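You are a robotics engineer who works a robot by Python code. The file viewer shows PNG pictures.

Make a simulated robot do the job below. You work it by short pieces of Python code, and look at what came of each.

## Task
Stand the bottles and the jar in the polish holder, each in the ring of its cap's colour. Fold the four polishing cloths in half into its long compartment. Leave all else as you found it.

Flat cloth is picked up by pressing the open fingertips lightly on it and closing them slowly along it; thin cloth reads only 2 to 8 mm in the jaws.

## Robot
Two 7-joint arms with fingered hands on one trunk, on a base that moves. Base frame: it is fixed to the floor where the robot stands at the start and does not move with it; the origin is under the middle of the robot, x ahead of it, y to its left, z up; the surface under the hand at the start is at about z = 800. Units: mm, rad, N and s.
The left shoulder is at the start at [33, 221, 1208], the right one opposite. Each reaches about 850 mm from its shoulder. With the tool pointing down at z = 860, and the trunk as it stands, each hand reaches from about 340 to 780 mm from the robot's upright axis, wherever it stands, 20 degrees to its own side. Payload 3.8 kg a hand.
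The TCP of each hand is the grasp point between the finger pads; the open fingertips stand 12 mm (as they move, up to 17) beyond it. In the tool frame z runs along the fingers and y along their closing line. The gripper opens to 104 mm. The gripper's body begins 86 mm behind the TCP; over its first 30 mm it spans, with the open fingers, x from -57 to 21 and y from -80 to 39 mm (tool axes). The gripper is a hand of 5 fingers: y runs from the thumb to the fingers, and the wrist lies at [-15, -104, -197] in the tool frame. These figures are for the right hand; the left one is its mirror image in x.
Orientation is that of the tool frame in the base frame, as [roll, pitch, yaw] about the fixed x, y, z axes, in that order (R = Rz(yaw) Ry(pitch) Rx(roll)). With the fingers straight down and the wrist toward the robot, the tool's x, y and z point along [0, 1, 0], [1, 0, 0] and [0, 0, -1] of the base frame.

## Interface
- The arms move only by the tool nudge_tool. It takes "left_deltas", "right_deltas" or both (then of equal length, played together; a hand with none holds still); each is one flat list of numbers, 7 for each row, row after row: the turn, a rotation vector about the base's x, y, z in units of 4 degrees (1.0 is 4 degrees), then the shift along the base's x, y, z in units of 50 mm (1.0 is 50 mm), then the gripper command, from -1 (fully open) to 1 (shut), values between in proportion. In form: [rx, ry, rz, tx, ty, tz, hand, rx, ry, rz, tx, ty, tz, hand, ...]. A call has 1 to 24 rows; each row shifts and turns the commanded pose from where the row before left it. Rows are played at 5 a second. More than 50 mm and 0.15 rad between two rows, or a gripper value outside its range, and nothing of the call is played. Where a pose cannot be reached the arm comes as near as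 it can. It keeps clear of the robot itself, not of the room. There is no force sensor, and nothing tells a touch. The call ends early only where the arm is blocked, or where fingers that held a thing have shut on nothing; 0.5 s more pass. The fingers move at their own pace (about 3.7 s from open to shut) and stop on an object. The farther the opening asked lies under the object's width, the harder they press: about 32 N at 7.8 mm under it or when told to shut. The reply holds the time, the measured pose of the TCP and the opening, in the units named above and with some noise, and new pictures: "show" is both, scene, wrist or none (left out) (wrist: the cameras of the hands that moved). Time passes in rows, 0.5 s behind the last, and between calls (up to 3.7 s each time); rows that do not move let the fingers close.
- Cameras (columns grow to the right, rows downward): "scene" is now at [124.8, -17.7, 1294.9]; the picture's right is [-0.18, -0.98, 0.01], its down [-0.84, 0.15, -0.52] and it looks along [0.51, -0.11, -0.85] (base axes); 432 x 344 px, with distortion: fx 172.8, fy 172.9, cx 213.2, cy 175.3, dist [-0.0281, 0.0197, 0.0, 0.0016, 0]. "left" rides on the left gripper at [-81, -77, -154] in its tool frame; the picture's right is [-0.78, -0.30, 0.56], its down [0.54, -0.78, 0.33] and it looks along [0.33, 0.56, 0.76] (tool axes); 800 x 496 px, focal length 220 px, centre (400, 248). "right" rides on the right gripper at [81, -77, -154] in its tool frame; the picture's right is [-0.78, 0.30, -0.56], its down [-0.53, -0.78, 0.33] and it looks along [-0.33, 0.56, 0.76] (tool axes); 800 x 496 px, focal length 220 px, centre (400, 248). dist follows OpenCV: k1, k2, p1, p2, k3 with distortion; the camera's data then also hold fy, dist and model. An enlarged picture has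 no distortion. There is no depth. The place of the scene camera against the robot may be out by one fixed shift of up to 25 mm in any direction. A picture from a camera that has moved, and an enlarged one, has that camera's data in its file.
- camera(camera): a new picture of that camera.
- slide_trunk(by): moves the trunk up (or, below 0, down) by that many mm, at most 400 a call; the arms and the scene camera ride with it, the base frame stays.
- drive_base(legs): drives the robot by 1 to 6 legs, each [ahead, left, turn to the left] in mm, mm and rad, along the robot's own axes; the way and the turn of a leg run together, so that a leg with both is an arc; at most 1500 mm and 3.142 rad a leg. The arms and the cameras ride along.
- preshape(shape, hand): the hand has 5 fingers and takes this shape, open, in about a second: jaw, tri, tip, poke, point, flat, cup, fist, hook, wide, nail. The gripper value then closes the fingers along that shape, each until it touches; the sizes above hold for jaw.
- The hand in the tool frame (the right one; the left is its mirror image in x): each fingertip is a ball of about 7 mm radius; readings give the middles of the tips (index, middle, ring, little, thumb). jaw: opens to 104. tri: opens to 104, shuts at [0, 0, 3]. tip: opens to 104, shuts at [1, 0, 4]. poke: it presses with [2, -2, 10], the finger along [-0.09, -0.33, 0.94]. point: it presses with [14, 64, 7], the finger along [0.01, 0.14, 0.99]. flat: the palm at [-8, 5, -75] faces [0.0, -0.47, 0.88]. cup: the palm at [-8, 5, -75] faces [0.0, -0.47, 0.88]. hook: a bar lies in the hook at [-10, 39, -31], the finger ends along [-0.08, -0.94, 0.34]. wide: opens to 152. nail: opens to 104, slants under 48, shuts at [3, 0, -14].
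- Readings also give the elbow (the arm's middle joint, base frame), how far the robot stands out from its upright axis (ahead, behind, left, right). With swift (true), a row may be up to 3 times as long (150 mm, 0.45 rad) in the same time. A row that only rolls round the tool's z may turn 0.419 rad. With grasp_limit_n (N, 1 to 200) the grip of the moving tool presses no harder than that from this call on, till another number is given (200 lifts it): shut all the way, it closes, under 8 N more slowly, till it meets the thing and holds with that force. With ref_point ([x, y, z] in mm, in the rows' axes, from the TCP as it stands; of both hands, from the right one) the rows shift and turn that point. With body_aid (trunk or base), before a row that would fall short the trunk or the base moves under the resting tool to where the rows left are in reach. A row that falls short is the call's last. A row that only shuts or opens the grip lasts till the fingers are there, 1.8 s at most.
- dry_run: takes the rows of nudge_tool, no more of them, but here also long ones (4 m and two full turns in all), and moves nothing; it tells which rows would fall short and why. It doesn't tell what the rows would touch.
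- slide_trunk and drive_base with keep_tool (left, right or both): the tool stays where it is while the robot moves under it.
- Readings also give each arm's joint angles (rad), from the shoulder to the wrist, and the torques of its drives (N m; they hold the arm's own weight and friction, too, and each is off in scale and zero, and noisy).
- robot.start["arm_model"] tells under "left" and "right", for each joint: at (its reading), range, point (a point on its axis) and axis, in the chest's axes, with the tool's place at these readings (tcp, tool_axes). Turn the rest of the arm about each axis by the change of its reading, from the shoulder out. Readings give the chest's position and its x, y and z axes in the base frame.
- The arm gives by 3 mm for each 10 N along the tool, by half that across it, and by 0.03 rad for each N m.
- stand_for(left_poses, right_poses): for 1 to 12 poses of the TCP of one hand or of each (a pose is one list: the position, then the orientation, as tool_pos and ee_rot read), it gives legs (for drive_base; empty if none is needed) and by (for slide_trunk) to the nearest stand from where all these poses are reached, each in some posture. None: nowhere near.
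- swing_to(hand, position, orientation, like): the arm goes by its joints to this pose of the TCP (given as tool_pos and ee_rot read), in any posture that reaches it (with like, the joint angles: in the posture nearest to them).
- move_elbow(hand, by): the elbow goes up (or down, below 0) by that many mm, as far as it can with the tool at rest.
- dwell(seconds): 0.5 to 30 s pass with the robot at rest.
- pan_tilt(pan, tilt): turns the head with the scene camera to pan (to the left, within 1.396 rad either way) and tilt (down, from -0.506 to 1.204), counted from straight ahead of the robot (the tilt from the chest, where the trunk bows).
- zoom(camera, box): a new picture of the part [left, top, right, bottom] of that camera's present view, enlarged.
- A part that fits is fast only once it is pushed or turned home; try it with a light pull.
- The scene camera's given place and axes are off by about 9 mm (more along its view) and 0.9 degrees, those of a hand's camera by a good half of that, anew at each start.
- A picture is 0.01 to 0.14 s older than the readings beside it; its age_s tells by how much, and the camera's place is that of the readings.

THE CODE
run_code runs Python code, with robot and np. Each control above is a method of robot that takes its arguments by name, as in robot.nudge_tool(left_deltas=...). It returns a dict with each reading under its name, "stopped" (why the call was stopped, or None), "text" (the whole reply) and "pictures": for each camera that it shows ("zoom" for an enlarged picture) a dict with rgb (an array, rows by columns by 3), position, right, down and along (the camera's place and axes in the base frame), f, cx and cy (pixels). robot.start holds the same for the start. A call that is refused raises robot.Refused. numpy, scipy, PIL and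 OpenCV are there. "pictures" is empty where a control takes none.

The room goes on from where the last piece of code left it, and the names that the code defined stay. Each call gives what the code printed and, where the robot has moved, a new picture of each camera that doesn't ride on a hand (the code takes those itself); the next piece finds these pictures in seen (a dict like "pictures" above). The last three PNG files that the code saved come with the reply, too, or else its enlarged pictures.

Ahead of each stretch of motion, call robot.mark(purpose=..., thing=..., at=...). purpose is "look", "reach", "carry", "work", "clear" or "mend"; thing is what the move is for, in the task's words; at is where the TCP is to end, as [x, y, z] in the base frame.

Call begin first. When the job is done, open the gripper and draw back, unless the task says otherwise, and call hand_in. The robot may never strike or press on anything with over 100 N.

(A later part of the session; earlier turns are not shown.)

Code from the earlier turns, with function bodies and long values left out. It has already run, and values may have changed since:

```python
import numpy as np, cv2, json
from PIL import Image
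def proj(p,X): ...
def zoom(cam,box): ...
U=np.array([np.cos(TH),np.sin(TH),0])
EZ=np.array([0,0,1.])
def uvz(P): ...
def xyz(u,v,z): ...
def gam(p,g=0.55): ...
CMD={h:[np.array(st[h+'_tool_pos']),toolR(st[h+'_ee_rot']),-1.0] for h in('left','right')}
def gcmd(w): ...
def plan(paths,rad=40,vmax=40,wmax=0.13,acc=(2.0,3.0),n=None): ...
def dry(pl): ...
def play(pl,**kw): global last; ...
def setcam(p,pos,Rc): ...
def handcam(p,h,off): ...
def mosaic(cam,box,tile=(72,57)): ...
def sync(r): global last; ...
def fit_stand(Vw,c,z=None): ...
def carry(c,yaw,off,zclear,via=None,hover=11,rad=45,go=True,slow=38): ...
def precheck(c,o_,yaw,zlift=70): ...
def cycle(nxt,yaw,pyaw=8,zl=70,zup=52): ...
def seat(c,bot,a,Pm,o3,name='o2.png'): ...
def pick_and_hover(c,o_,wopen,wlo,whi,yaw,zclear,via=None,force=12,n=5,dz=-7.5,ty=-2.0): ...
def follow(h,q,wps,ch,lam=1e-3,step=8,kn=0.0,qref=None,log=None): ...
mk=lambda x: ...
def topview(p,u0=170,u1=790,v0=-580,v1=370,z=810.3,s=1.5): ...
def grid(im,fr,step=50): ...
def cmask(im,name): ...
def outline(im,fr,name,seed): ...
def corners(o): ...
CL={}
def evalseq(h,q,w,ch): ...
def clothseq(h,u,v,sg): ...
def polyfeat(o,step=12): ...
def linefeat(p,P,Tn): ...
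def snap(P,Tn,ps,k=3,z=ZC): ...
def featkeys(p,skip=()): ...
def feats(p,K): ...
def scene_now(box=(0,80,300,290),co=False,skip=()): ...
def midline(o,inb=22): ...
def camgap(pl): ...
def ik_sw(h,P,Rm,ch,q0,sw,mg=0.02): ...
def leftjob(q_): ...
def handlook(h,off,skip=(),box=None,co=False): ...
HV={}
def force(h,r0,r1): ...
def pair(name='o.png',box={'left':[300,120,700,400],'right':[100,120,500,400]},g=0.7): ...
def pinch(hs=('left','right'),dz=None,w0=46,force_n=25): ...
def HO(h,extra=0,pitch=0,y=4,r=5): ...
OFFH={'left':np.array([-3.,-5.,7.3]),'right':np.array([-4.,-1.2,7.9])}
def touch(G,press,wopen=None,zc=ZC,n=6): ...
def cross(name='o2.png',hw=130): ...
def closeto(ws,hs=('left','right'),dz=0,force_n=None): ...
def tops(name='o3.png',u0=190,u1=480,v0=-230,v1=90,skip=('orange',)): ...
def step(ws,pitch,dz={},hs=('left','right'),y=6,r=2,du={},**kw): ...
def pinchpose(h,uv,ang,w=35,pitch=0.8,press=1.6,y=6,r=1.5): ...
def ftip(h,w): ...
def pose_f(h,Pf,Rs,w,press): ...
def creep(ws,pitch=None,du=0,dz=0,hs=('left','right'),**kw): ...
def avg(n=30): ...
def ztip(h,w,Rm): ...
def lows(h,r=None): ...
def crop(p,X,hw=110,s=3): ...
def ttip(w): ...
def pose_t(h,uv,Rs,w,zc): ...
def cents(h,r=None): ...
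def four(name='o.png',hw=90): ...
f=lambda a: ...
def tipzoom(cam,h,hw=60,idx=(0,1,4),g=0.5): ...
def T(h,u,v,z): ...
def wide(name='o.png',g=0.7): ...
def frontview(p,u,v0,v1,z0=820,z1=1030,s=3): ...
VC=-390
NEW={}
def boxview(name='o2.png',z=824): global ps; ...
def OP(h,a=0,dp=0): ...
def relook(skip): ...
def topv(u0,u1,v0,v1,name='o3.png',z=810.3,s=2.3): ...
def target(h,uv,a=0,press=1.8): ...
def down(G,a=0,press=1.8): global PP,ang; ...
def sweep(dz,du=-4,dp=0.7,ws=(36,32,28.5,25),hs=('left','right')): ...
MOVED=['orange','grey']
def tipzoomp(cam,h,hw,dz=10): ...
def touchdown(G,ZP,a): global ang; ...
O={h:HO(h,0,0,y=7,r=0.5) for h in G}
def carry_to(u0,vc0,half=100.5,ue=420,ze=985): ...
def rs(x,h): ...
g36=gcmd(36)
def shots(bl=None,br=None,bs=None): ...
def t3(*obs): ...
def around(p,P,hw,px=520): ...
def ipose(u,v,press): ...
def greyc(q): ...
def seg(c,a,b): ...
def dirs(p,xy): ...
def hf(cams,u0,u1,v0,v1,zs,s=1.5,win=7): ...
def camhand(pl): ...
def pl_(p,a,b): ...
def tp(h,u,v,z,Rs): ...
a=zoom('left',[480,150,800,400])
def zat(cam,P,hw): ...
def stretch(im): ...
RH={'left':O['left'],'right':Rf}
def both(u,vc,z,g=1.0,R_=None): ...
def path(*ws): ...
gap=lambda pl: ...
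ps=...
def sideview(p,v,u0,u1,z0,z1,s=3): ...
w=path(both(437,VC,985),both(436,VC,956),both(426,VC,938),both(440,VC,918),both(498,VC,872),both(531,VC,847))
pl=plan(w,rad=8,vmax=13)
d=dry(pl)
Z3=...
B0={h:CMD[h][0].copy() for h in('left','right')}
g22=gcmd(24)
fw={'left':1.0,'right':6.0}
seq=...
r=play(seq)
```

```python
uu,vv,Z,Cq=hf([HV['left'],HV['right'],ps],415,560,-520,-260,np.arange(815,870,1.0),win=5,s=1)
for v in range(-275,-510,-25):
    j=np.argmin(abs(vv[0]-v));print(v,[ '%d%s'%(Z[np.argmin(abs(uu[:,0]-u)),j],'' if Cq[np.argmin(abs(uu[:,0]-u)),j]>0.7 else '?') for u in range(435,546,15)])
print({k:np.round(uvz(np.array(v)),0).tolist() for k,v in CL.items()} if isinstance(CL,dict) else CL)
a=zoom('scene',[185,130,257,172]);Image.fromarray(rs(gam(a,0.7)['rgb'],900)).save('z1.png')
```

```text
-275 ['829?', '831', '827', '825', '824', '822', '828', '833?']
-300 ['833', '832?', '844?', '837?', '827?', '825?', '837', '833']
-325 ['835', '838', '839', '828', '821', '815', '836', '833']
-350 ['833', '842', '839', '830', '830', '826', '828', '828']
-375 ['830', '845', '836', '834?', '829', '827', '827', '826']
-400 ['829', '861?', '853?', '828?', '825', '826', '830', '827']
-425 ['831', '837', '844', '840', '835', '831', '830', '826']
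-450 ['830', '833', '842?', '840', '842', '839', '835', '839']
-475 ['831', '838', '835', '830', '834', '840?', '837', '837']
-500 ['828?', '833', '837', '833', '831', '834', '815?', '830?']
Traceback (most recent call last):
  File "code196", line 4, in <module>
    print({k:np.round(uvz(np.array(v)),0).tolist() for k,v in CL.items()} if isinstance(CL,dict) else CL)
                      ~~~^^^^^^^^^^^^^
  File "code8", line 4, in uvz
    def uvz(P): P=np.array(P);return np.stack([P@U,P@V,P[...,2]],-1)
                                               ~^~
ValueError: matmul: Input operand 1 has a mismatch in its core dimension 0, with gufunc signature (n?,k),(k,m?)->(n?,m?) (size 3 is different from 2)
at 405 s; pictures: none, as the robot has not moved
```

```python
print({k:np.round(np.array(v),0).tolist() for k,v in CL.items()})
a=mosaic('scene',[183,130,260,175],tile=(72,57));q=gam(a,0.6)['rgb'];Image.fromarray(cv2.resize(q,None,fx=2.6,fy=2.6,interpolation=cv2.INTER_CUBIC)).save('z1.png')
b=zat('left',xyz(460,-320,830),60);c=zat('right',xyz(470,-470,830),65)
Image.fromarray(np.vstack([gam(b,0.7)['rgb'],gam(c,1.2)['rgb']])).save('z2.png')
```

```text
0], [506.0, 89.0], [507.0, 89.0], [507.0, 89.0], [508.0, 89.0], [509.0, 89.0], [509.0, 89.0], [510.0, 89.0], [511.0, 89.0], [511.0, 89.0], [512.0, 89.0], [513.0, 89.0], [513.0, 89.0], [514.0, 89.0], [515.0, 89.0], [515.0, 89.0], [516.0, 89.0], [517.0, 89.0], [517.0, 89.0], [518.0, 89.0], [519.0, 89.0], [519.0, 89.0], [520.0, 89.0], [521.0, 88.0], [521.0, 88.0], [522.0, 88.0], [523.0, 88.0], [523.0, 88.0], [524.0, 88.0], [525.0, 88.0], [525.0, 88.0], [526.0, 88.0], [527.0, 88.0], [527.0, 88.0], [528.0, 88.0], [529.0, 88.0], [529.0, 88.0], [530.0, 88.0], [531.0, 88.0], [531.0, 88.0], [532.0, 87.0], [533.0, 87.0], [533.0, 87.0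], [534.0, 87.0], [535.0, 87.0], [535.0, 87.0], [536.0, 87.0], [537.0, 87.0], [537.0, 87.0], [538.0, 87.0], [539.0, 87.0], [539.0, 87.0], [540.0, 87.0], [541.0, 87.0], [541.0, 87.0], [542.0, 87.0], [543.0, 87.0], [543.0, 87.0], [544.0, 87.0], [545.0, 87.0], [545.0, 87.0], [546.0, 86.0], [547.0, 86.0], [547.0, 86.0], [548.0, 86.0], [549.0, 86.0], [549.0, 86.0], [550.0, 86.0], [551.0, 85.0], [551.0, 85.0], [552.0, 85.0], [553.0, 85.0], [553.0, 85.0], [554.0, 85.0], [555.0, 85.0], [555.0, 85.0], [556.0, 85.0], [557.0, 85.0], [557.0, 85.0], [558.0, 85.0], [559.0, 85.0], [559.0, 85.0], [560.0, 84.0], [561.0, 84.0], [561.0, 84.0], [562.0, 84.0], [563.0, 84.0], [563.0, 84.0], [564.0, 84.0], [565.0, 84.0], [565.0, 83.0], [566.0, 83.0], [567.0, 83.0], [567.0, 83.0], [568.0, 83.0], [569.0, 83.0], [569.0, 83.0], [570.0, 83.0], [571.0, 83.0], [571.0, 83.0], [572.0, 83.0], [573.0, 83.0], [573.0, 83.0], [574.0, 82.0], [575.0, 82.0], [575.0, 82.0], [576.0, 82.0], [577.0, 82.0], [577.0, 81.0], [578.0, 81.0], [579.0, 81.0], [579.0, 81.0], [580.0, 81.0], [581.0, 81.0], [581.0, 81.0], [582.0, 81.0], [583.0, 81.0], [583.0, 81.0], [584.0, 81.0], [585.0, 81.0], [585.0, 81.0], [586.0, 81.0], [587.0, 80.0], [587.0, 80.0], [588.0, 80.0], [589.0, 80.0], [589.0, 80.0], [590.0, 80.0], [591.0, 80.0], [591.0, 79.0], [592.0, 79.0], [593.0, 79.0], [593.0, 79.0], [594.0, 79.0], [595.0, 79.0], [595.0, 79.0], [596.0, 79.0], [597.0, 79.0], [597.0, 79.0], [598.0, 79.0], [599.0, 79.0], [599.0, 79.0], [600.0, 79.0], [601.0, 79.0], [601.0, 79.0], [602.0, 78.0], [603.0, 78.0], [603.0, 78.0], [604.0, 78.0], [605.0, 78.0], [605.0, 78.0], [606.0, 78.0], [607.0, 78.0], [607.0, 77.0], [608.0, 77.0], [609.0, 77.0], [609.0, 77.0], [610.0, 77.0], [611.0, 77.0], [611.0, 77.0], [612.0, 77.0], [613.0, 77.0], [613.0, 77.0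], [614.0, 77.0], [615.0, 77.0], [615.0, 77.0], [616.0, 77.0], [617.0, 77.0], [617.0, 77.0], [618.0, 77.0], [619.0, 77.0], [619.0, 77.0], [620.0, 77.0], [621.0, 77.0], [621.0, 77.0], [622.0, 77.0], [623.0, 77.0], [623.0, 77.0], [624.0, 76.0], [625.0, 76.0], [625.0, 76.0], [626.0, 76.0], [627.0, 76.0], [627.0, 76.0], [628.0, 76.0], [629.0, 76.0], [629.0, 76.0], [630.0, 76.0], [631.0, 76.0], [631.0, 76.0], [632.0, 76.0], [633.0, 76.0], [633.0, 76.0], [634.0, 76.0], [635.0, 76.0], [635.0, 76.0], [636.0, 76.0], [637.0, 76.0], [637.0, 76.0], [638.0, 76.0], [639.0, 76.0], [639.0, 76.0], [640.0, 76.0], [641.0, 76.0], [641.0, 76.0], [642.0, 76.0], [643.0, 76.0], [643.0, 76.0], [644.0, 76.0], [645.0, 76.0], [645.0, 76.0], [646.0, 76.0], [647.0, 76.0], [647.0, 76.0], [648.0, 76.0], [649.0, 76.0], [649.0, 76.0], [650.0, 76.0], [651.0, 76.0], [651.0, 77.0], [652.0, 77.0], [653.0, 77.0], [653.0, 77.0], [654.0, 77.0], [655.0, 77.0], [655.0, 77.0], [656.0, 77.0], [657.0, 77.0], [657.0, 77.0], [658.0, 77.0], [659.0, 77.0], [659.0, 77.0], [660.0, 77.0], [661.0, 77.0], [661.0, 77.0], [662.0, 77.0], [663.0, 77.0], [663.0, 77.0], [664.0, 77.0], [665.0, 77.0], [665.0, 77.0], [666.0, 77.0], [667.0, 77.0], [667.0, 77.0], [668.0, 77.0], [669.0, 77.0], [669.0, 77.0], [670.0, 77.0], [671.0, 77.0], [671.0, 77.0], [672.0, 77.0], [673.0, 77.0], [673.0, 77.0], [674.0, 77.0], [675.0, 77.0], [675.0, 77.0], [676.0, 77.0], [677.0, 77.0], [677.0, 77.0], [678.0, 77.0], [679.0, 77.0], [679.0, 77.0], [680.0, 77.0], [681.0, 77.0], [681.0, 77.0], [682.0, 78.0], [683.0, 78.0], [683.0, 78.0], [684.0, 78.0], [685.0, 78.0], [685.0, 78.0], [686.0, 78.0], [687.0, 78.0], [687.0, 78.0], [688.0, 78.0], [689.0, 78.0], [689.0, 78.0], [690.0, 78.0], [691.0, 78.0], [691.0, 78.0], [692.0, 78.0], [693.0, 78.0], [693.0, 78.0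], [694.0, 78.0], [695.0, 78.0], [695.0, 78.0], [696.0, 78.0], [697.0, 78.0], [697.0, 79.0], [698.0, 79.0], [699.0, 79.0], [699.0, 79.0], [700.0, 79.0], [701.0, 79.0], [701.0, 79.0], [702.0, 79.0], [703.0, 79.0], [703.0, 79.0], [704.0, 79.0], [705.0, 79.0], [705.0, 79.0], [706.0, 79.0], [707.0, 79.0], [707.0, 79.0], [708.0, 79.0], [709.0, 79.0], [709.0, 79.0], [710.0, 79.0], [711.0, 79.0], [711.0, 79.0], [712.0, 79.0], [713.0, 79.0], [713.0, 79.0], [714.0, 79.0], [715.0, 79.0], [715.0, 79.0], [716.0, 79.0], [717.0, 79.0], [717.0, 79.0], [718.0, 79.0], [719.0, 79.0], [719.0, 79.0], [720.0, 79.0], [721.0, 79.0], [721.0, 79.0], [722.0, 79.0], [723.0, 79.0], [723.0, 79.0], [724.0, 79.0], [725.0, 79.0], [725.0, 79.0], [726.0, 79.0], [727.0, 79.0], [727.0, 79.0], [728.0, 78.0], [729.0, 78.0], [729.0, 78.0], [730.0, 78.0], [731.0, 78.0], [731.0, 78.0], [732.0, 78.0], [733.0, 79.0], [733.0, 79.0], [734.0, 79.0], [734.0, 80.0], [735.0, 81.0], [735.0, 81.0], [735.0, 82.0], [735.0, 83.0], [735.0, 83.0], [735.0, 84.0], [735.0, 85.0], [735.0, 85.0], [735.0, 86.0], [735.0, 87.0], [735.0, 87.0], [735.0, 88.0], [735.0, 89.0], [735.0, 89.0], [735.0, 90.0], [735.0, 91.0], [735.0, 91.0], [735.0, 92.0], [735.0, 93.0], [735.0, 93.0], [735.0, 94.0], [735.0, 95.0], [735.0, 95.0], [735.0, 96.0], [735.0, 97.0], [735.0, 97.0], [735.0, 98.0], [735.0, 99.0], [735.0, 99.0], [735.0, 100.0], [735.0, 101.0], [735.0, 101.0], [735.0, 102.0], [735.0, 103.0], [735.0, 103.0], [735.0, 104.0], [735.0, 105.0], [735.0, 105.0], [735.0, 106.0], [735.0, 107.0], [735.0, 107.0], [735.0, 108.0], [735.0, 109.0], [735.0, 109.0], [735.0, 110.0], [735.0, 111.0], [735.0, 111.0], [735.0, 112.0], [735.0, 113.0], [735.0, 113.0], [735.0, 114.0], [735.0, 115.0], [735.0, 115.0], [735.0, 116.0], [735.0, 117.0], [735.0, 117.0], [735.0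, 118.0], [735.0, 119.0], [735.0, 119.0], [735.0, 120.0], [735.0, 121.0], [735.0, 121.0], [735.0, 122.0], [735.0, 123.0], [735.0, 123.0], [735.0, 124.0], [735.0, 125.0], [736.0, 125.0], [736.0, 126.0], [736.0, 127.0], [736.0, 127.0], [736.0, 128.0], [736.0, 129.0], [736.0, 129.0], [736.0, 130.0], [736.0, 131.0], [736.0, 131.0], [737.0, 132.0], [737.0, 133.0], [737.0, 133.0], [737.0, 134.0], [737.0, 135.0], [737.0, 135.0], [737.0, 136.0], [737.0, 137.0], [737.0, 137.0], [738.0, 138.0], [738.0, 139.0], [738.0, 139.0], [739.0, 140.0], [739.0, 141.0], [739.0, 141.0], [739.0, 142.0], [739.0, 143.0], [739.0, 143.0], [739.0, 144.0], [739.0, 145.0], [740.0, 145.0], [740.0, 146.0], [740.0, 147.0], [740.0, 147.0], [740.0, 148.0], [740.0, 149.0], [740.0, 149.0], [741.0, 150.0], [741.0, 151.0], [741.0, 151.0], [741.0, 152.0], [741.0, 153.0], [741.0, 153.0], [741.0, 154.0], [741.0, 155.0], [741.0, 155.0], [741.0, 156.0], [741.0, 157.0], [741.0, 157.0], [741.0, 158.0], [741.0, 159.0], [741.0, 159.0], [741.0, 160.0], [741.0, 161.0], [741.0, 161.0], [741.0, 162.0], [741.0, 163.0], [741.0, 163.0], [741.0, 164.0], [742.0, 165.0], [742.0, 165.0], [742.0, 166.0], [742.0, 167.0], [742.0, 167.0], [742.0, 168.0], [742.0, 169.0], [743.0, 169.0], [743.0, 170.0], [743.0, 171.0], [743.0, 171.0], [743.0, 172.0], [743.0, 173.0], [743.0, 173.0], [743.0, 174.0], [743.0, 175.0], [743.0, 175.0], [743.0, 176.0], [743.0, 177.0], [744.0, 177.0], [744.0, 178.0], [744.0, 179.0], [744.0, 179.0], [744.0, 180.0], [744.0, 181.0], [745.0, 181.0], [745.0, 182.0], [745.0, 183.0], [745.0, 183.0], [745.0, 184.0], [745.0, 185.0], [745.0, 185.0], [745.0, 186.0], [745.0, 187.0], [745.0, 187.0], [745.0, 188.0], [745.0, 189.0], [746.0, 189.0], [746.0, 190.0], [746.0, 191.0], [746.0, 191.0], [746.0, 192.0], [746.0, 193.0],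 [746.0, 193.0], [746.0, 194.0], [746.0, 195.0], [746.0, 195.0], [746.0, 196.0], [746.0, 197.0], [746.0, 197.0], [746.0, 198.0], [746.0, 199.0], [747.0, 199.0]]}
at 405 s; pictures: z1.png, z2.png
```

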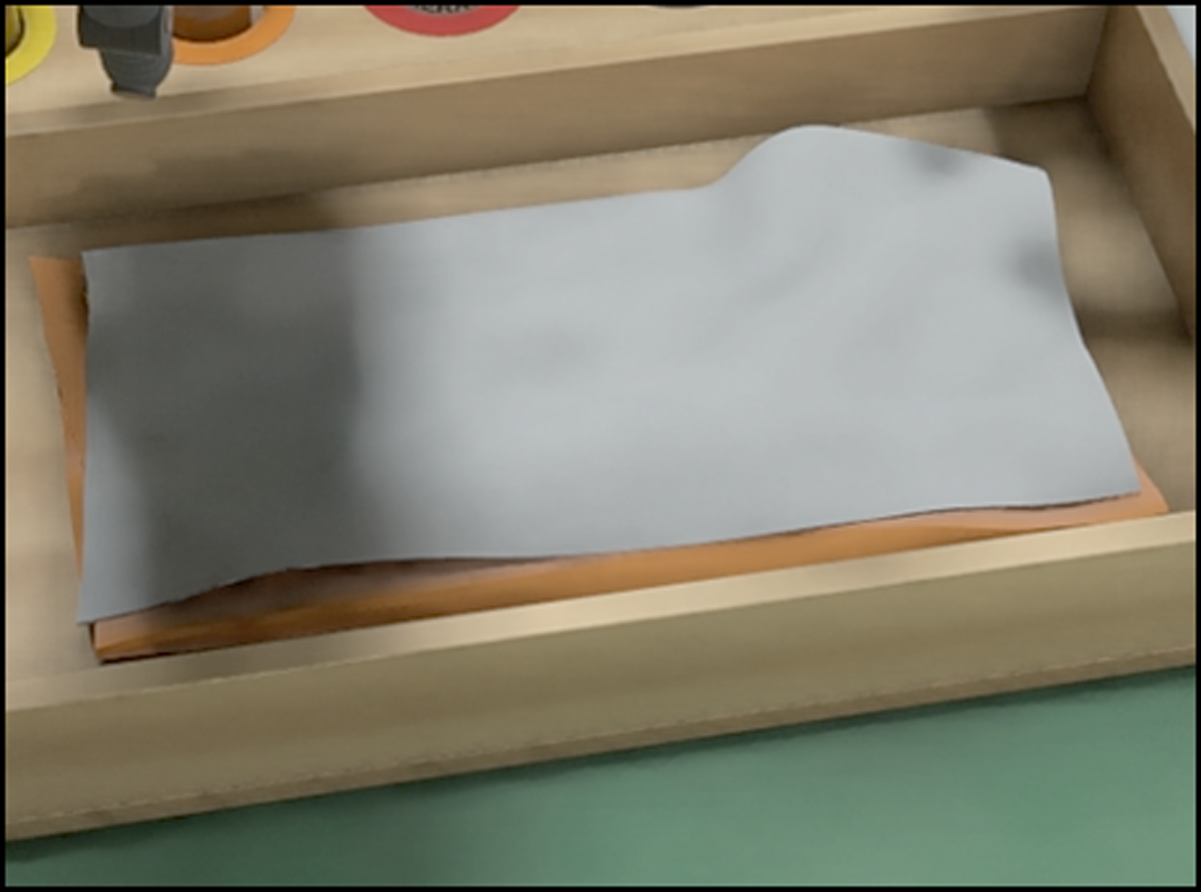

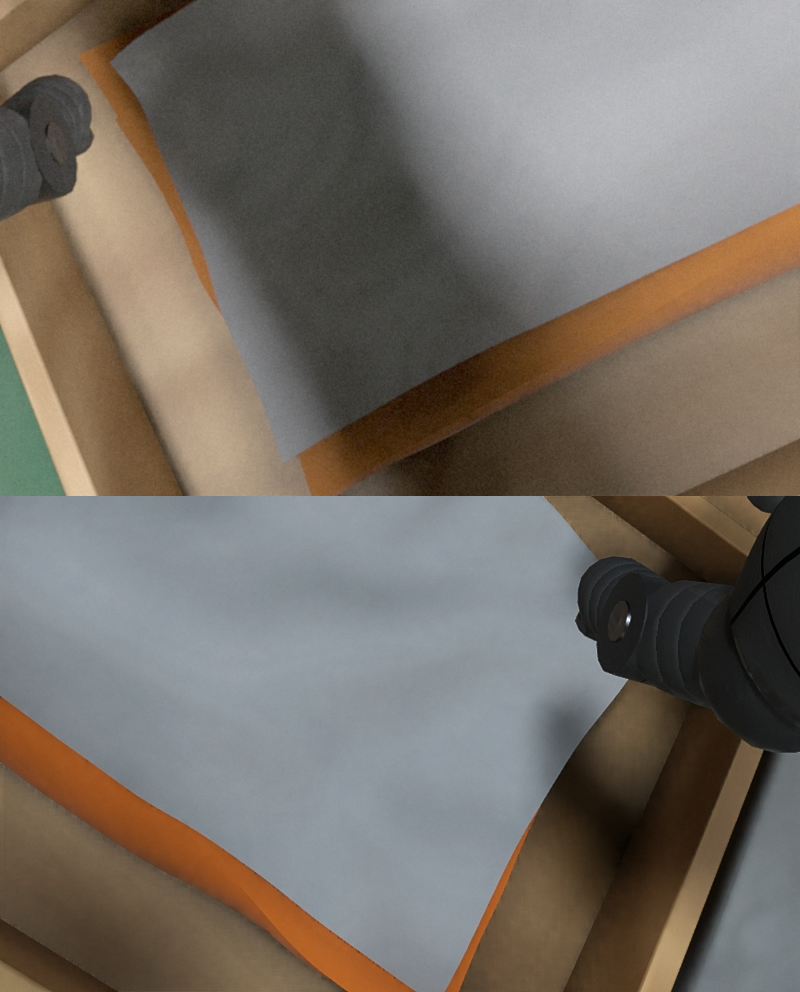

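```python
ps=scene_now(box=(0,100,300,290),skip=tuple(MOVED))
Image.fromarray(grid(*topview(ps,180,780,-260,370,z=810.3,s=1.4))).save('o1.png')
```

```text
reg [-0.5  1.5 -1.8] [-0.09 -0.13 -0.09] n 410 inl 408 med 0.3
at 405 s; pictures: o1.png
```

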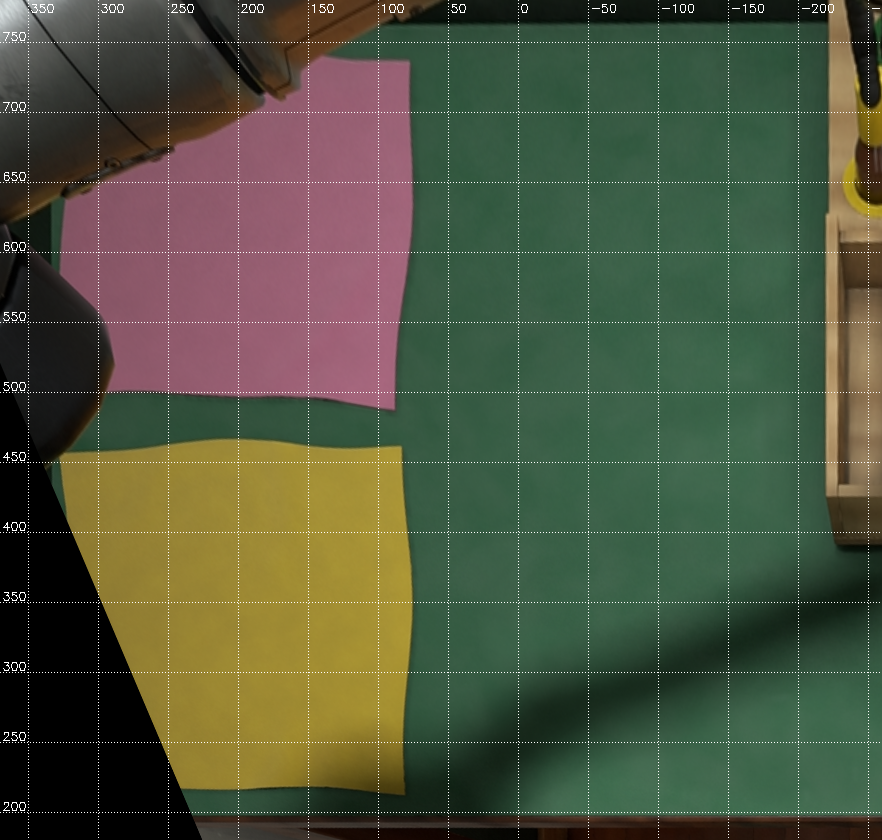

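```python
OFFH['left']=np.array([-4.,-7.5,7.5]);OFFH['right']=NEW['right'].copy()
RdL=HO('left',0,-10,7,-1.0)
def lf(u,v,press,Rs=None): 
    Rs=RdL if Rs is None else Rs
    return pose_f('left',xyz(u,v,0)-OFFH['left'],Rs,33,press)
w={'left':[(T('left',470,-180,935),O['left'],g36),(lf(350,90,-75),RdL,g36),(lf(342,126,-35),RdL,g36),(lf(342,126,-7),RdL,g36)]}
pl=plan(w,rad=35,vmax=42);d=dry(pl);print(d,len(pl['left']))
if 'every row' in d:
    robot.mark(purpose="reach",thing="yellow polishing cloth",at=[float(x) for x in lf(342,126,2)])
    r=play(pl);r_free=r;print(cents('left'))
    seq={'left':[(lf(342,126,k),RdL,g36) for k in(-3.5,-0.5,1.2,1.8)]}
    r=play(seq);print(force('left',r_free,r).round(1),cents('left'),r['left_fingertips'])
    a=mosaic('scene',[183,130,260,175],tile=(72,57));q=gam(a,1.3)['rgb'];Image.fromarray(cv2.resize(q,None,fx=2.6,fy=2.6,interpolation=cv2.INTER_CUBIC)).save('z1.png')
```

```text
every row is in reach
left fingertips at the last pose, as now bent (base frame): [[327.0, 159.0, 818.0], [328.0, 176.0, 818.0], [330.0, 193.0, 822.0], [333.0, 207.0, 834.0], [289.0, 165.0, 826.0]] 15
left [309.9, 164.8, 825.4] err [ 0.7 -0.1 -0.8] [-0.1 -0.1  0. ] open 36.2 elbow [-28.1, 265.1, 1206.0] q [1.002, 1.653, -1.492, 2.096, 0.995, -0.642, 0.593] tq [5.99, 6.8, 5.17, -0.71, -0.37, 0.49, 0.09]
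t 408.7 stopped None chest [-20.8, -251.7, 1210.4] base [-11.7, -250.6, 0.103]
[817.3 817.2 821.4 833.  827.3]
left [310.7, 165.4, 818.3] err [1.5 0.5 0.9] [-0.1 -0.2  0. ] open 36.2 elbow [-25.1, 265.1, 1203.1] q [0.991, 1.639, -1.501, 2.079, 0.974, -0.627, 0.607] tq [4.42, 7.29, 4.54, -0.95, -0.42, 0.41, 0.13]
t 410.0 stopped None chest [-20.9, -251.9, 1210.5] base [-11.7, -250.6, 0.103]
[-0.1 -0.2  2.4] [810.2 810.1 814.3 825.9 820.2] [[-5.9, 25.4, 3.6], [10.7, 24.8, 4.1], [28.6, 26.3, -0.1], [41.3, 27.1, -11.8], [-0.3, -26.6, 2.8]]
at 410 s; pictures: scene, z1.png
```

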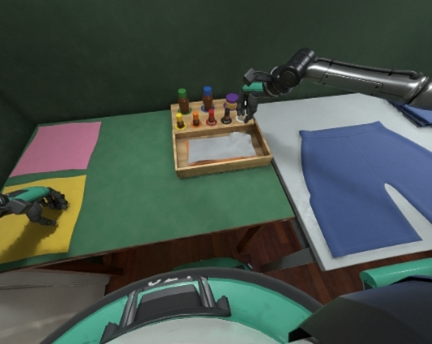

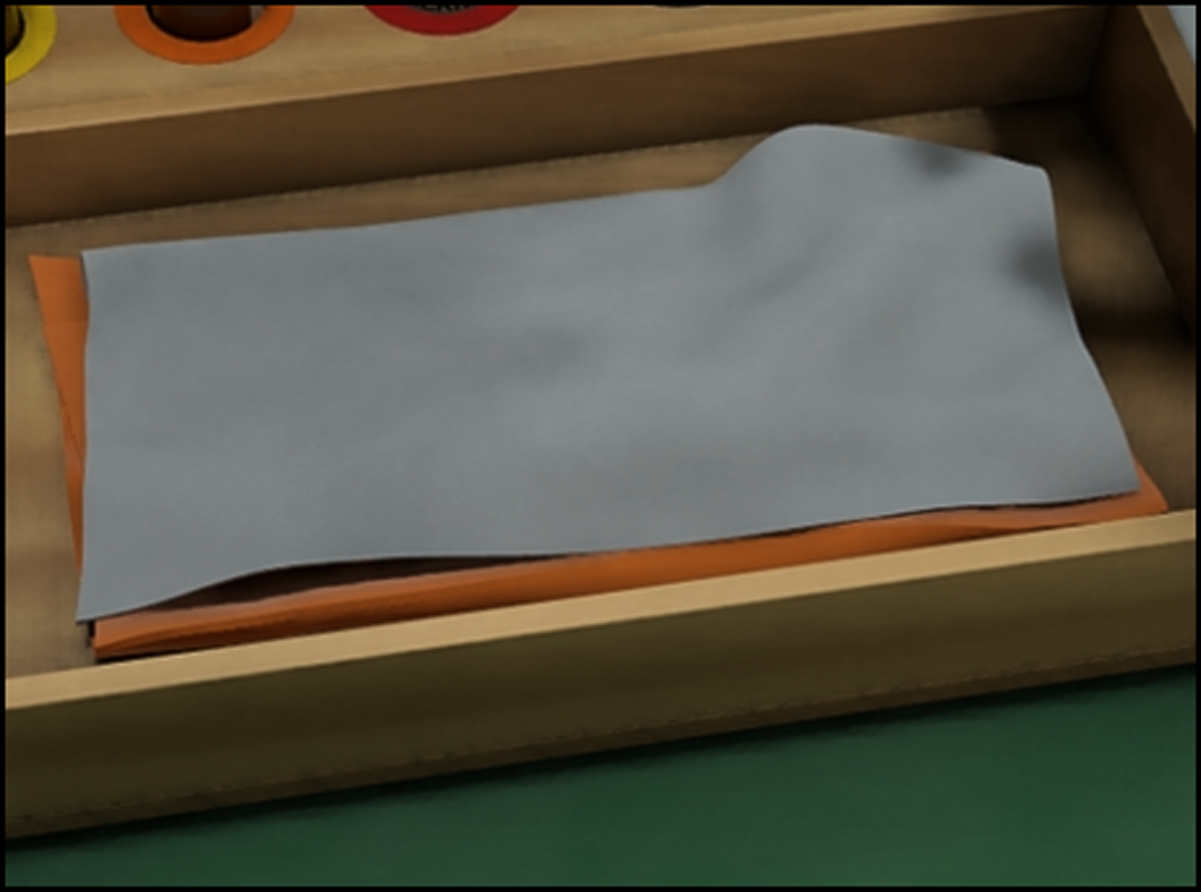

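```python
MOVED.append('yellow')
robot.mark(purpose="carry",thing="yellow polishing cloth",at=[float(x) for x in lf(354,-150,2.5)])
pl=plan({'left':[(lf(342.2,122,2.5),RdL,g36),(lf(349,-35,2.5),RdL,g36)]},rad=1,vmax=17,acc=(3,2))
r=play(pl);print(force('left',r_free,r).round(1),cents('left'),r['left_fingertips'])
NEW['left']=OFFH['left'].copy()
b=zat('left',xyz(485,-275,830),50);Image.fromarray(gam(b,0.8)['rgb']).save('z1.png')
ps=scene_now(box=(0,100,300,290),skip=tuple(MOVED))
Image.fromarray(grid(*topview(ps,180,560,-260,260,z=810.3,s=1.6))).save('o1.png')
```

```text
left [333.9, 8.2, 818.6] err [1.7 2.8 1.9] [-0.  -0.4  0.3] open 36.4 elbow [60.0, 252.1, 1147.0] q [1.073, 1.286, -1.567, 2.243, 0.625, -1.009, 1.108] tq [5.9, 1.18, 3.98, 1.87, 0.23, 0.92, 0.21]
t 412.9 stopped None chest [-21.2, -251.4, 1210.0] base [-11.7, -250.6, 0.103]
[1.6 5.  0.5] [810.6 810.5 814.8 826.4 820.4] [[-5.9, 25.4, 3.6], [10.7, 24.8, 4.1], [28.6, 26.3, -0.1], [41.3, 27.1, -11.8], [-0.3, -26.6, 2.8]]
reg [-0.3  0.3 -0.7] [-0.02 -0.06 -0.02] n 470 inl 460 med 0.3
at 413 s; pictures: scene, z1.png, o1.png
```

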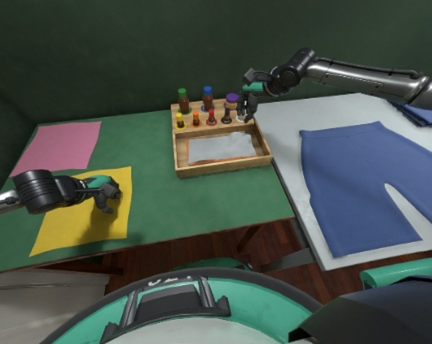

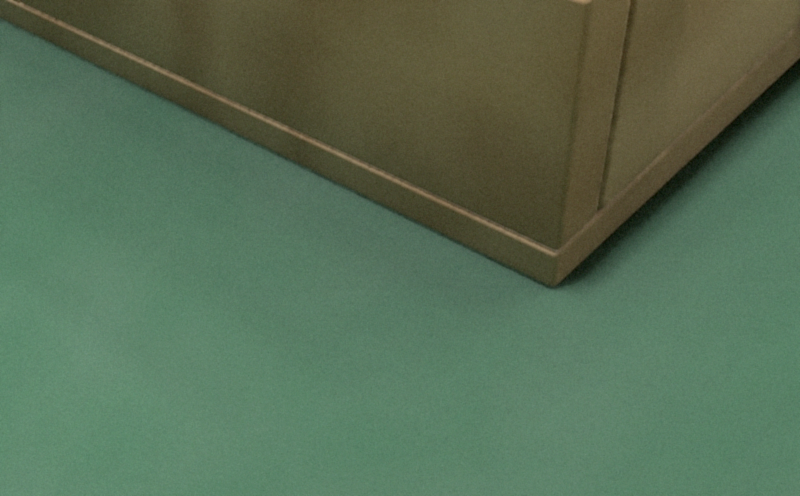

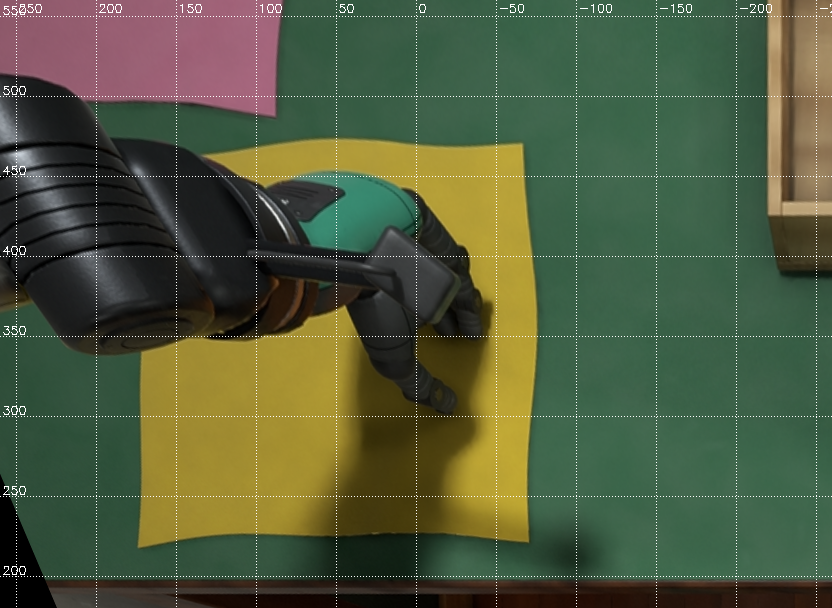

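```python
p=robot.camera(camera='left')['pictures']['left'];Image.fromarray(p['rgb']).save('z1.png')
print(proj(handcam(p,'left',OFFH['left']),xyz(485,-275,830)))
```

```text
[[525.20495786 -46.24369545]]
at 413 s; pictures: z1.png
```

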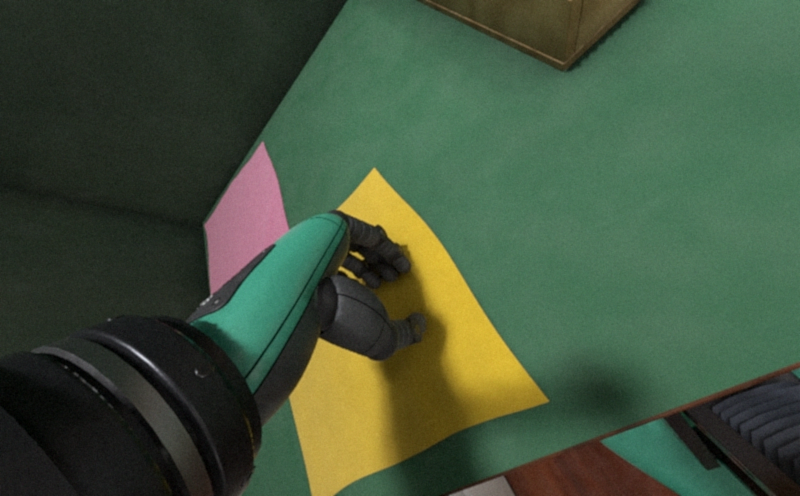

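```python
pl=plan({'left':[(lf(358,-146,2.0),RdL,g36)]},rad=1,vmax=17,acc=(2,2.5));d=dry(pl);print(d)
if 'every row' in d:
    r=play(pl);print(force('left',r_free,r).round(1),cents('left'))
    b=zat('left',xyz(455,-300,830),45);Image.fromarray(gam(b,0.8)['rgb']).save('z1.png')
    p=robot.camera(camera='left')['pictures']['left'];Image.fromarray(p['rgb']).save('z2.png')
```

```text
every row is in reach
left fingertips at the last pose, as now bent (base frame): [[377.0, -111.0, 808.0], [377.0, -94.0, 808.0], [379.0, -77.0, 813.0], [382.0, -63.0, 824.0], [327.0, -104.0, 818.0]]
left [353.5, -102.8, 818.9] err [1.2 1.3 1.7] [-0.1 -0.2  0.2] open 37.2 elbow [143.9, 200.9, 1097.9] q [1.079, 0.909, -1.557, 2.169, 0.564, -1.267, 1.281] tq [7.87, 0.29, 4.5, 2.55, -0.41, 0.7, 0.18]
t 415.0 stopped None chest [-21.1, -251.5, 1210.3] base [-11.7, -250.6, 0.103]
[ 2.8  3.1 -5.9] [810.  810.8 814.9 826.6 820.8]
at 415 s; pictures: scene, z1.png, z2.png
```

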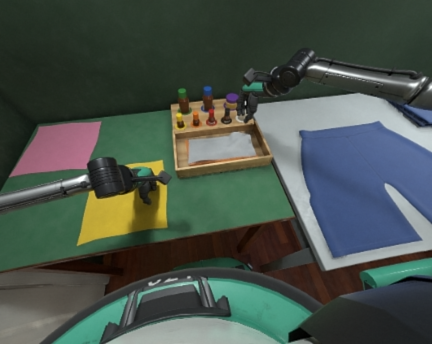

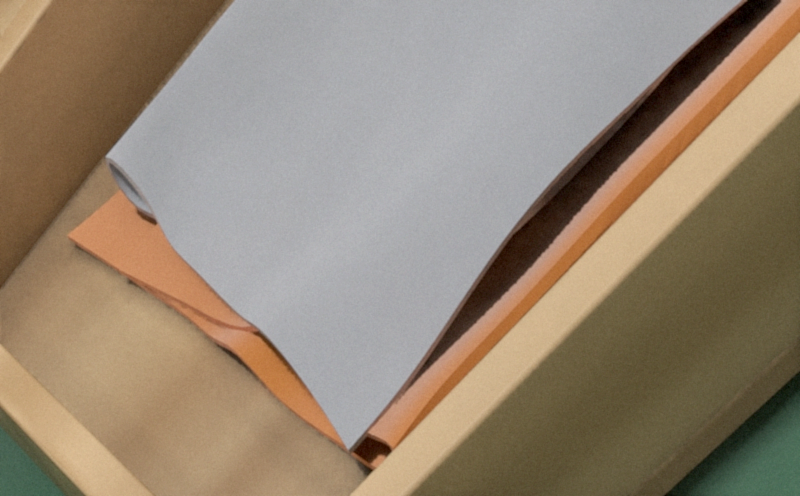

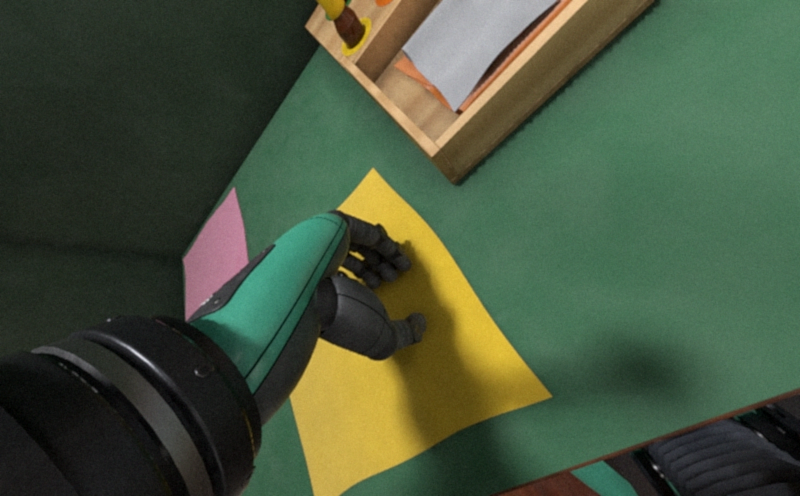

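```python
def look1(h,box,off=None,tile=(200,124)):
    raw=mosaic(h,box,tile=tile);return raw
relook(tuple(MOVED))
rawL=mosaic('left',[370,0,620,130],tile=(135,84));HL=setcam(rawL,np.array(HV['left']['position']),np.stack([HV['left']['right'],HV['left']['down'],HV['left']['along']],1)) if False else None
def withpose(raw,q):
    o=dict(raw)
    for k in('position','right','down','along'): o[k]=q[k]
    return o
HL=withpose(rawL,HV['left'])
rawR=mosaic('right',[130,110,420,380],tile=(200,124));HR=withpose(rawR,HV['right'])
ps=scene_now(box=(150,100,300,200),skip=tuple(MOVED));HS=withpose(mosaic('scene',[183,125,260,175],tile=(72,57)),ps)
uu,vv,Z,Cq=hf([HL,HR,HS],415,560,-525,-255,np.arange(815,865,1.0),win=4,s=1.5)
im=cv2.applyColorMap(np.clip((Z-818)*8,0,255).astype(np.uint8),cv2.COLORMAP_JET)[...,::-1].copy();im[Cq<0.55]=0
tv=[grid(*topview(gam(p,1.0),415,560,-525,-255,z=832,s=2.8),step=20) for p in(HL,HR,HS)]
im=cv2.resize(im,(tv[0].shape[1],tv[0].shape[0]),interpolation=cv2.INTER_NEAREST)
def ce(t): return np.clip((t.astype(float)-np.median(t))*3+128,0,255).astype(np.uint8)
Image.fromarray(np.vstack([np.hstack([ce(tv[0]),ce(tv[1])]),np.hstack([ce(tv[2]),im])])).save('o1.png')
```

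```text
reg [1.1 3.9 2.3] [-0.07  0.32  0.06] n 37 inl 37 med 0.12
true-told [-3.9 -3.7  9.5] [-0.07  0.32  0.06]
left tcp [ 337.3 -140.9  828.4] tips [[360.8, -150.8, 819.6], [362.1, -133.0, 820.3], [370.8, -103.5, 836.1], [310.7, -138.0, 830.1]]
reg [-0.6  0.4 -0.6] [-0.36 -0.07  0.37] n 268 inl 268 med 0.22
true-told [-8.9  2.8  4.9] [-0.36 -0.07  0.37]
right tcp [ 517.1 -470.8  933.1] tips [[535.1, -460.6, 930.2], [537.9, -477.3, 928.0], [547.0, -510.9, 937.9], [497.6, -474.8, 929.9]]
reg [ 0.8 -1.   2.5] [0.08 0.18 0.04] n 268 inl 268 med 0.3
at 415 s; pictures: o1.png
```

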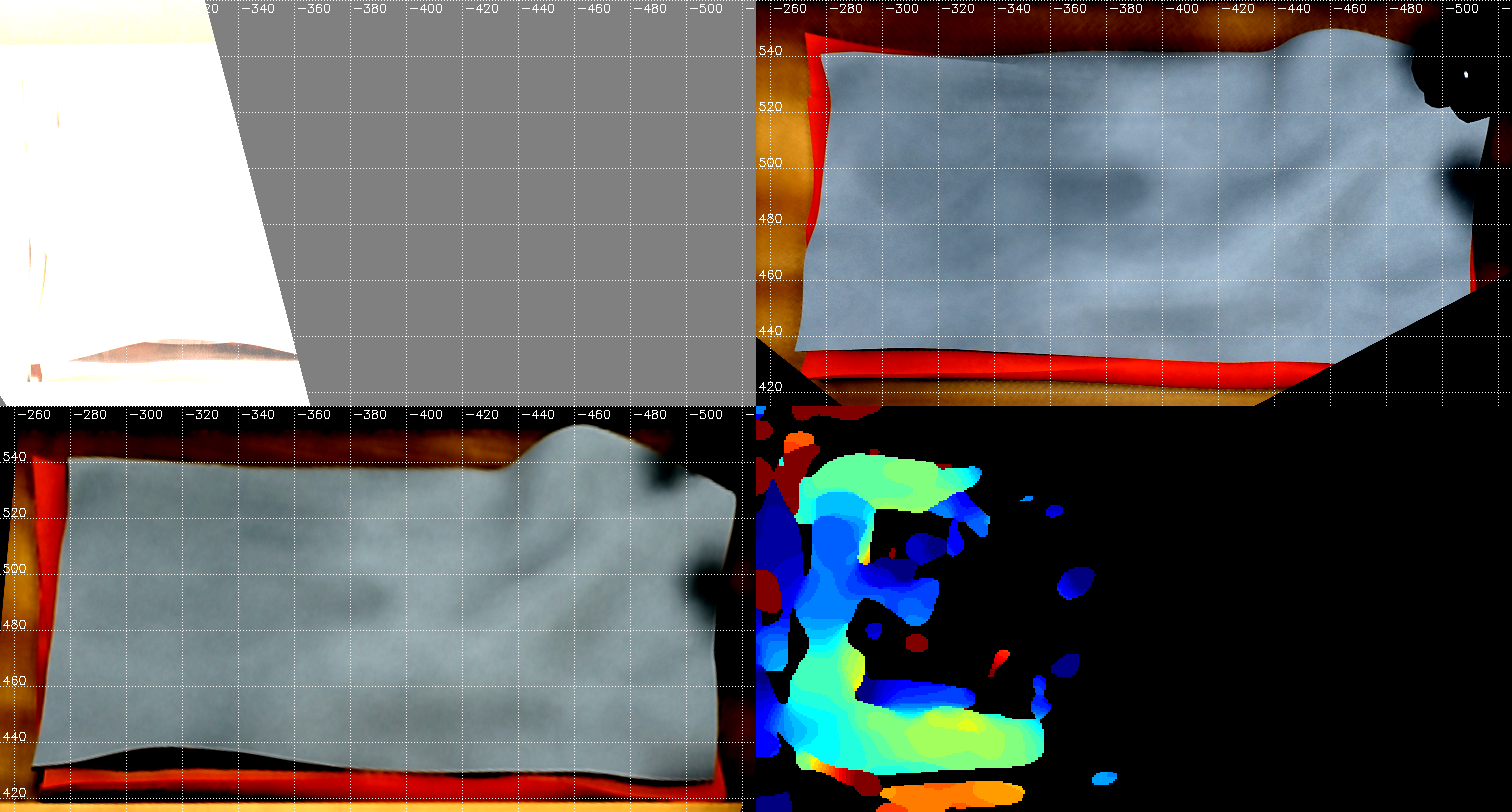

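```python
g28=gcmd(28)
Rd2={'left':HO('left',0,-10,7,-1.0),'right':HO('right',0,-10,7,0.3)}
P0=CMD['left'][0].copy()
OFFH['left']=np.array([-7.,-0.3,8.8]);OFFH['right']=np.array([-9,2.9,6.3])
def fp(h,u,v,zb,w_=28,Rs=None):
    "pose with the finger tips' middle at true (u,v) and their underside at true height zb"
    Rs=Rd2[h] if Rs is None else Rs
    P=xyz(u,v,0)-OFFH[h]-Rs@ftip(h,w_);P[2]=zb-OFFH[h][2]-ztip(h,w_,Rs)[:2].min();return P
w={'left':[(P0+[0,0,45],RdL,g36),(fp('left',420,-200,900),Rd2['left'],g28),(fp('left',492,-296,885),Rd2['left'],g28),(fp('left',492,-296,838),Rd2['left'],g28)],
   'right':[(CMD['right'][0]+[-2,-2,-2],CMD['right'][1],g28),(fp('right',515,-482,910),Rd2['right'],g28),(fp('right',492,-483,885),Rd2['right'],g28),(fp('right',492,-483,840),Rd2['right'],g28)]}
pl=plan(w,rad=25,vmax=32);d=dry(pl);print(d,camgap(pl));print([uvz(w[h][-1][0]+OFFH[h]).round(0) for h in w])
print([uvz(s[0]+OFFH['left']).round(0).tolist() for s in pl['left']])
```

```text
every row is in reach
left fingertips at the last pose, as now bent (base frame): [[531.0, -255.0, 835.0], [531.0, -237.0, 835.0], [533.0, -220.0, 839.0], [536.0, -206.0, 851.0], [480.0, -246.0, 845.0]]
right fingertips at the last pose, as now bent (base frame): [[543.0, -426.0, 841.0], [546.0, -443.0, 841.0], [551.0, -459.0, 844.0], [559.0, -473.0, 856.0], [506.0, -441.0, 848.0]] [283, 272, 243, 209, 175, 141, 107, 75, 44, 33, 33, 33]
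[array([ 472., -296.,  853.]), array([ 472., -483.,  855.])]
[[333.0, -138.0, 836.0], [335.0, -140.0, 861.0], [350.0, -154.0, 882.0], [370.0, -173.0, 895.0], [390.0, -192.0, 908.0], [410.0, -214.0, 912.0], [429.0, -239.0, 909.0], [447.0, -263.0, 905.0], [465.0, -287.0, 899.0], [472.0, -296.0, 876.0], [472.0, -296.0, 859.0], [472.0, -296.0, 853.0]]
at 415 s; pictures: scene
```

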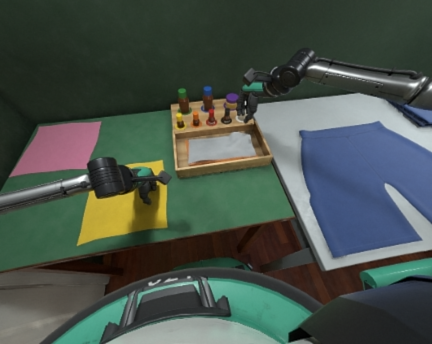

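```python
Rd2={'left':HO('left',0,-9,8,2.5),'right':HO('right',0,-9,8,3.5)}
w={'left':[(P0+[0,0,45],RdL,g36),(fp('left',420,-200,900),Rd2['left'],g28),(fp('left',492,-293,885),Rd2['left'],g28),(fp('left',492,-293,838),Rd2['left'],g28)],
   'right':[(CMD['right'][0]+[-2,-2,-2],CMD['right'][1],g28),(fp('right',515,-483,910),Rd2['right'],g28),(fp('right',492,-485,885),Rd2['right'],g28),(fp('right',492,-485,840),Rd2['right'],g28)]}
pl=plan(w,rad=25,vmax=32);d=dry(pl);print(d,camgap(pl))
if 'every row' in d and min(camgap(pl))>=50:
    robot.mark(purpose="mend",thing="grey polishing cloth",at=[float(x) for x in w['right'][-1][0]])
    r=play(pl);r_free=r
    if r['stopped']: sync(r)
    relook(tuple(MOVED));four('o1.png',hw=110)
```

```text
every row is in reach
left fingertips at the last pose, as now bent (base frame): [[531.0, -252.0, 836.0], [531.0, -234.0, 835.0], [533.0, -217.0, 838.0], [536.0, -202.0, 849.0], [480.0, -243.0, 844.0]]
right fingertips at the last pose, as now bent (base frame): [[543.0, -429.0, 842.0], [546.0, -445.0, 841.0], [551.0, -461.0, 844.0], [559.0, -476.0, 854.0], [506.0, -444.0, 848.0]] [283, 272, 248, 221, 193, 162, 130, 99, 70, 61, 61, 61]
left [506.7, -243.3, 843.6] err [ 1.1  0.3 -0.4] [0.  0.  0.2] open 29.2 elbow [251.9, 55.0, 1090.1] q [1.222, 0.291, -1.473, 1.461, 0.747, -1.225, 1.131] tq [12.99, -1.23, 5.7, 1.38, -0.99, 0.46, 0.2]
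right [526.2, -439.4, 848.8] err [-0.7 -0.5  0.4] [ 0.  -0.1 -0.2] open 27.4 elbow [223.0, -690.8, 1149.0] q [1.288, 1.061, -1.546, 1.74, 1.061, -0.887, 0.73] tq [9.96, 2.6, 7.84, 1.69, -0.27, 0.38, 0.03]
t 417.9 stopped None chest [-20.8, -251.9, 1210.6] base [-11.7, -250.6, 0.103]
reg [ 0.9 -0.4  0.5] [ 0.05  0.19 -0.06] n 219 inl 218 med 0.27
true-told [-6.5 -0.7  9.2] [ 0.05  0.19 -0.06]
left tcp [ 473.3 -292.7  852.8] tips [[492.6, -301.6, 845.5], [494.9, -284.8, 844.5], [503.3, -254.3, 859.3], [451.7, -289.8, 853.3]]
reg [-0.1  0.7  0.8] [-0.33  0.08  0.33] n 225 inl 224 med 0.21
true-told [-9.   3.   7.4] [-0.33  0.08  0.33]
right tcp [ 471.1 -485.9  856.2] tips [[490.2, -477.3, 849.0], [492.4, -493.8, 848.0], [501.8, -526.6, 862.2], [449.5, -488.2, 856.9]]
Traceback (most recent call last):
  File "code107", line 12, in four
    a=[f(tipzoom(c,h,hw)) for c,h in(('right','left'),('left','left'),('left','right'),('right','right'))]
       ~^^^^^^^^^^^^^^^^^
  File "code107", line 12, in four
    a=[f(tipzoom(c,h,hw)) for c,h in(('right','left'),('left','left'),('left','right'),('right','right'))]
         ~~~~~~~^^^^^^^^
  File "code111", line 5, in tipzoom
    return gam(zoom(cam,[int(c_[0]-hw),int(c_[1]-hh),int(c_[0]+hw),int(c_[1]+hh)]),g)['rgb'][:490,:795]
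               ~~~~^^^^^^^^^^^^^^^^^^^^^^^^^^^^^^^^^^^^^^^^^^^^^^^^^^^^^^^^^^^^^^^
  File "code2", line 30, in zoom
    def zoom(cam,box): return robot.zoom(camera=cam,box=list(box))['pictures']['zoom']
                              ~~~~~~~~~~^^^^^^^^^^^^^^^^^^^^^^^^^^
RecursionError: maximum recursion depth exceeded
at 418 s; pictures: scene, 4115_zoom.png, 4117_zoom.png, 4119_zoom.png
```

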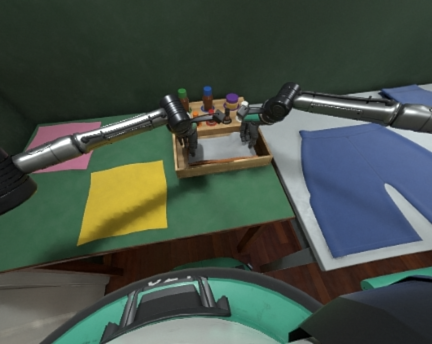

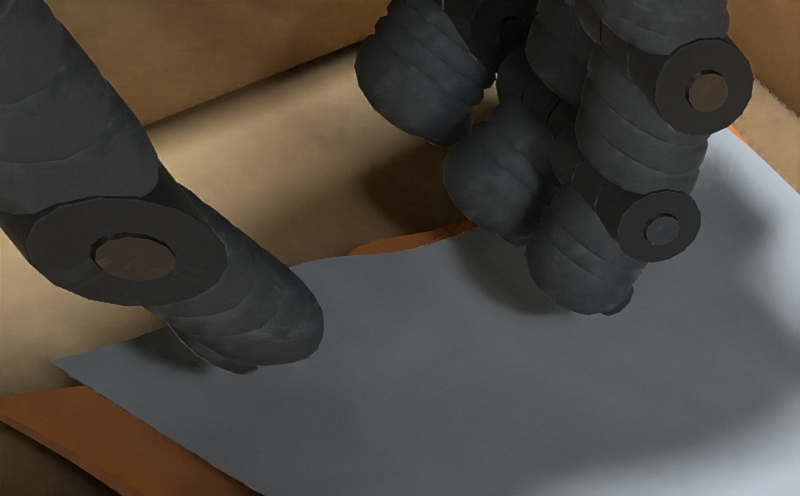

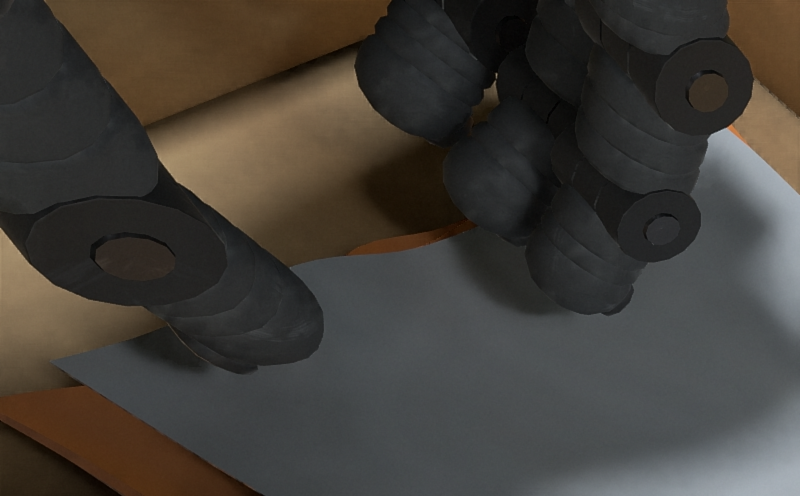

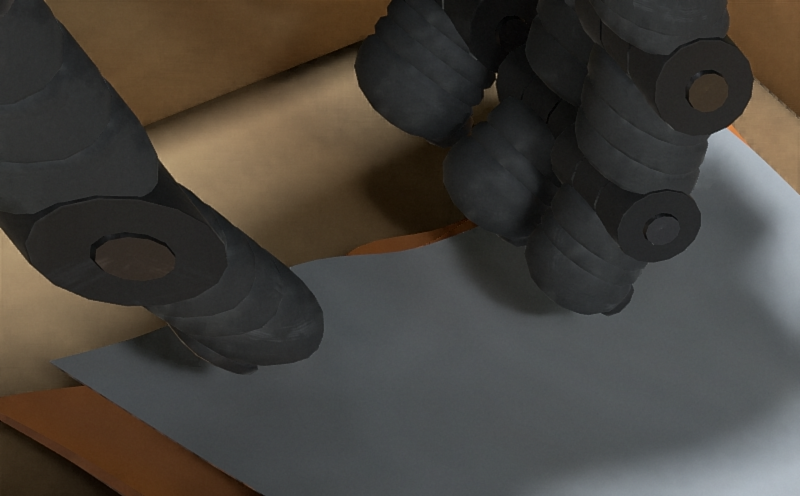

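```python
f=lambda im:cv2.resize(im,(780,480))
OFFH['left']=NEW['left'].copy();OFFH['right']=NEW['right'].copy()
VV={'left':-293,'right':-485}
seq={h:[(fp(h,492,VV[h],zb),Rd2[h],g28) for zb in(833,827,823,821.5)] for h in VV}
r=play(seq)
if r['stopped']: sync(r)
for h in VV: print(h,cents(h),force(h,r_free,r).round(1),r[h+'_fingertips'])
```

```text
left [506.0, -243.0, 828.4] err [0.8 0.3 1.3] [-0.  -0.2  0.2] open 29.4 elbow [249.0, 52.0, 1082.9] q [1.197, 0.284, -1.484, 1.438, 0.721, -1.197, 1.134] tq [11.69, -1.21, 4.58, 0.96, -0.44, 0.41, 0.08]
right [526.2, -439.2, 829.9] err [-0.7 -0.2  1. ] [-0.  -0.2 -0.2] open 27.4 elbow [223.8, -687.1, 1141.1] q [1.255, 1.044, -1.553, 1.71, 1.031, -0.85, 0.737] tq [9.74, 3.58, 7.37, 1.96, -0.35, 0.23, 0.1]
t 419.1 stopped None chest [-21.2, -251.7, 1210.7] base [-11.7, -250.6, 0.103]
left [821.1 821.4 823.5 835.  828.9] [1.4 0.4 2.4] [[-6.0, 21.2, 4.3], [11.6, 21.0, 3.3], [28.1, 23.0, 0.1], [41.6, 23.2, -12.1], [0.0, -21.6, 2.9]]
right [822.9 821.9 825.4 836.2 830.4] [ 0.6  0.7 -0.1] [[5.7, 21.0, 4.3], [-11.0, 21.1, 4.3], [-27.3, 21.1, -0.2], [-43.8, 23.7, -12.5], [0.5, -21.6, 2.7]]
at 419 s; pictures: scene
```

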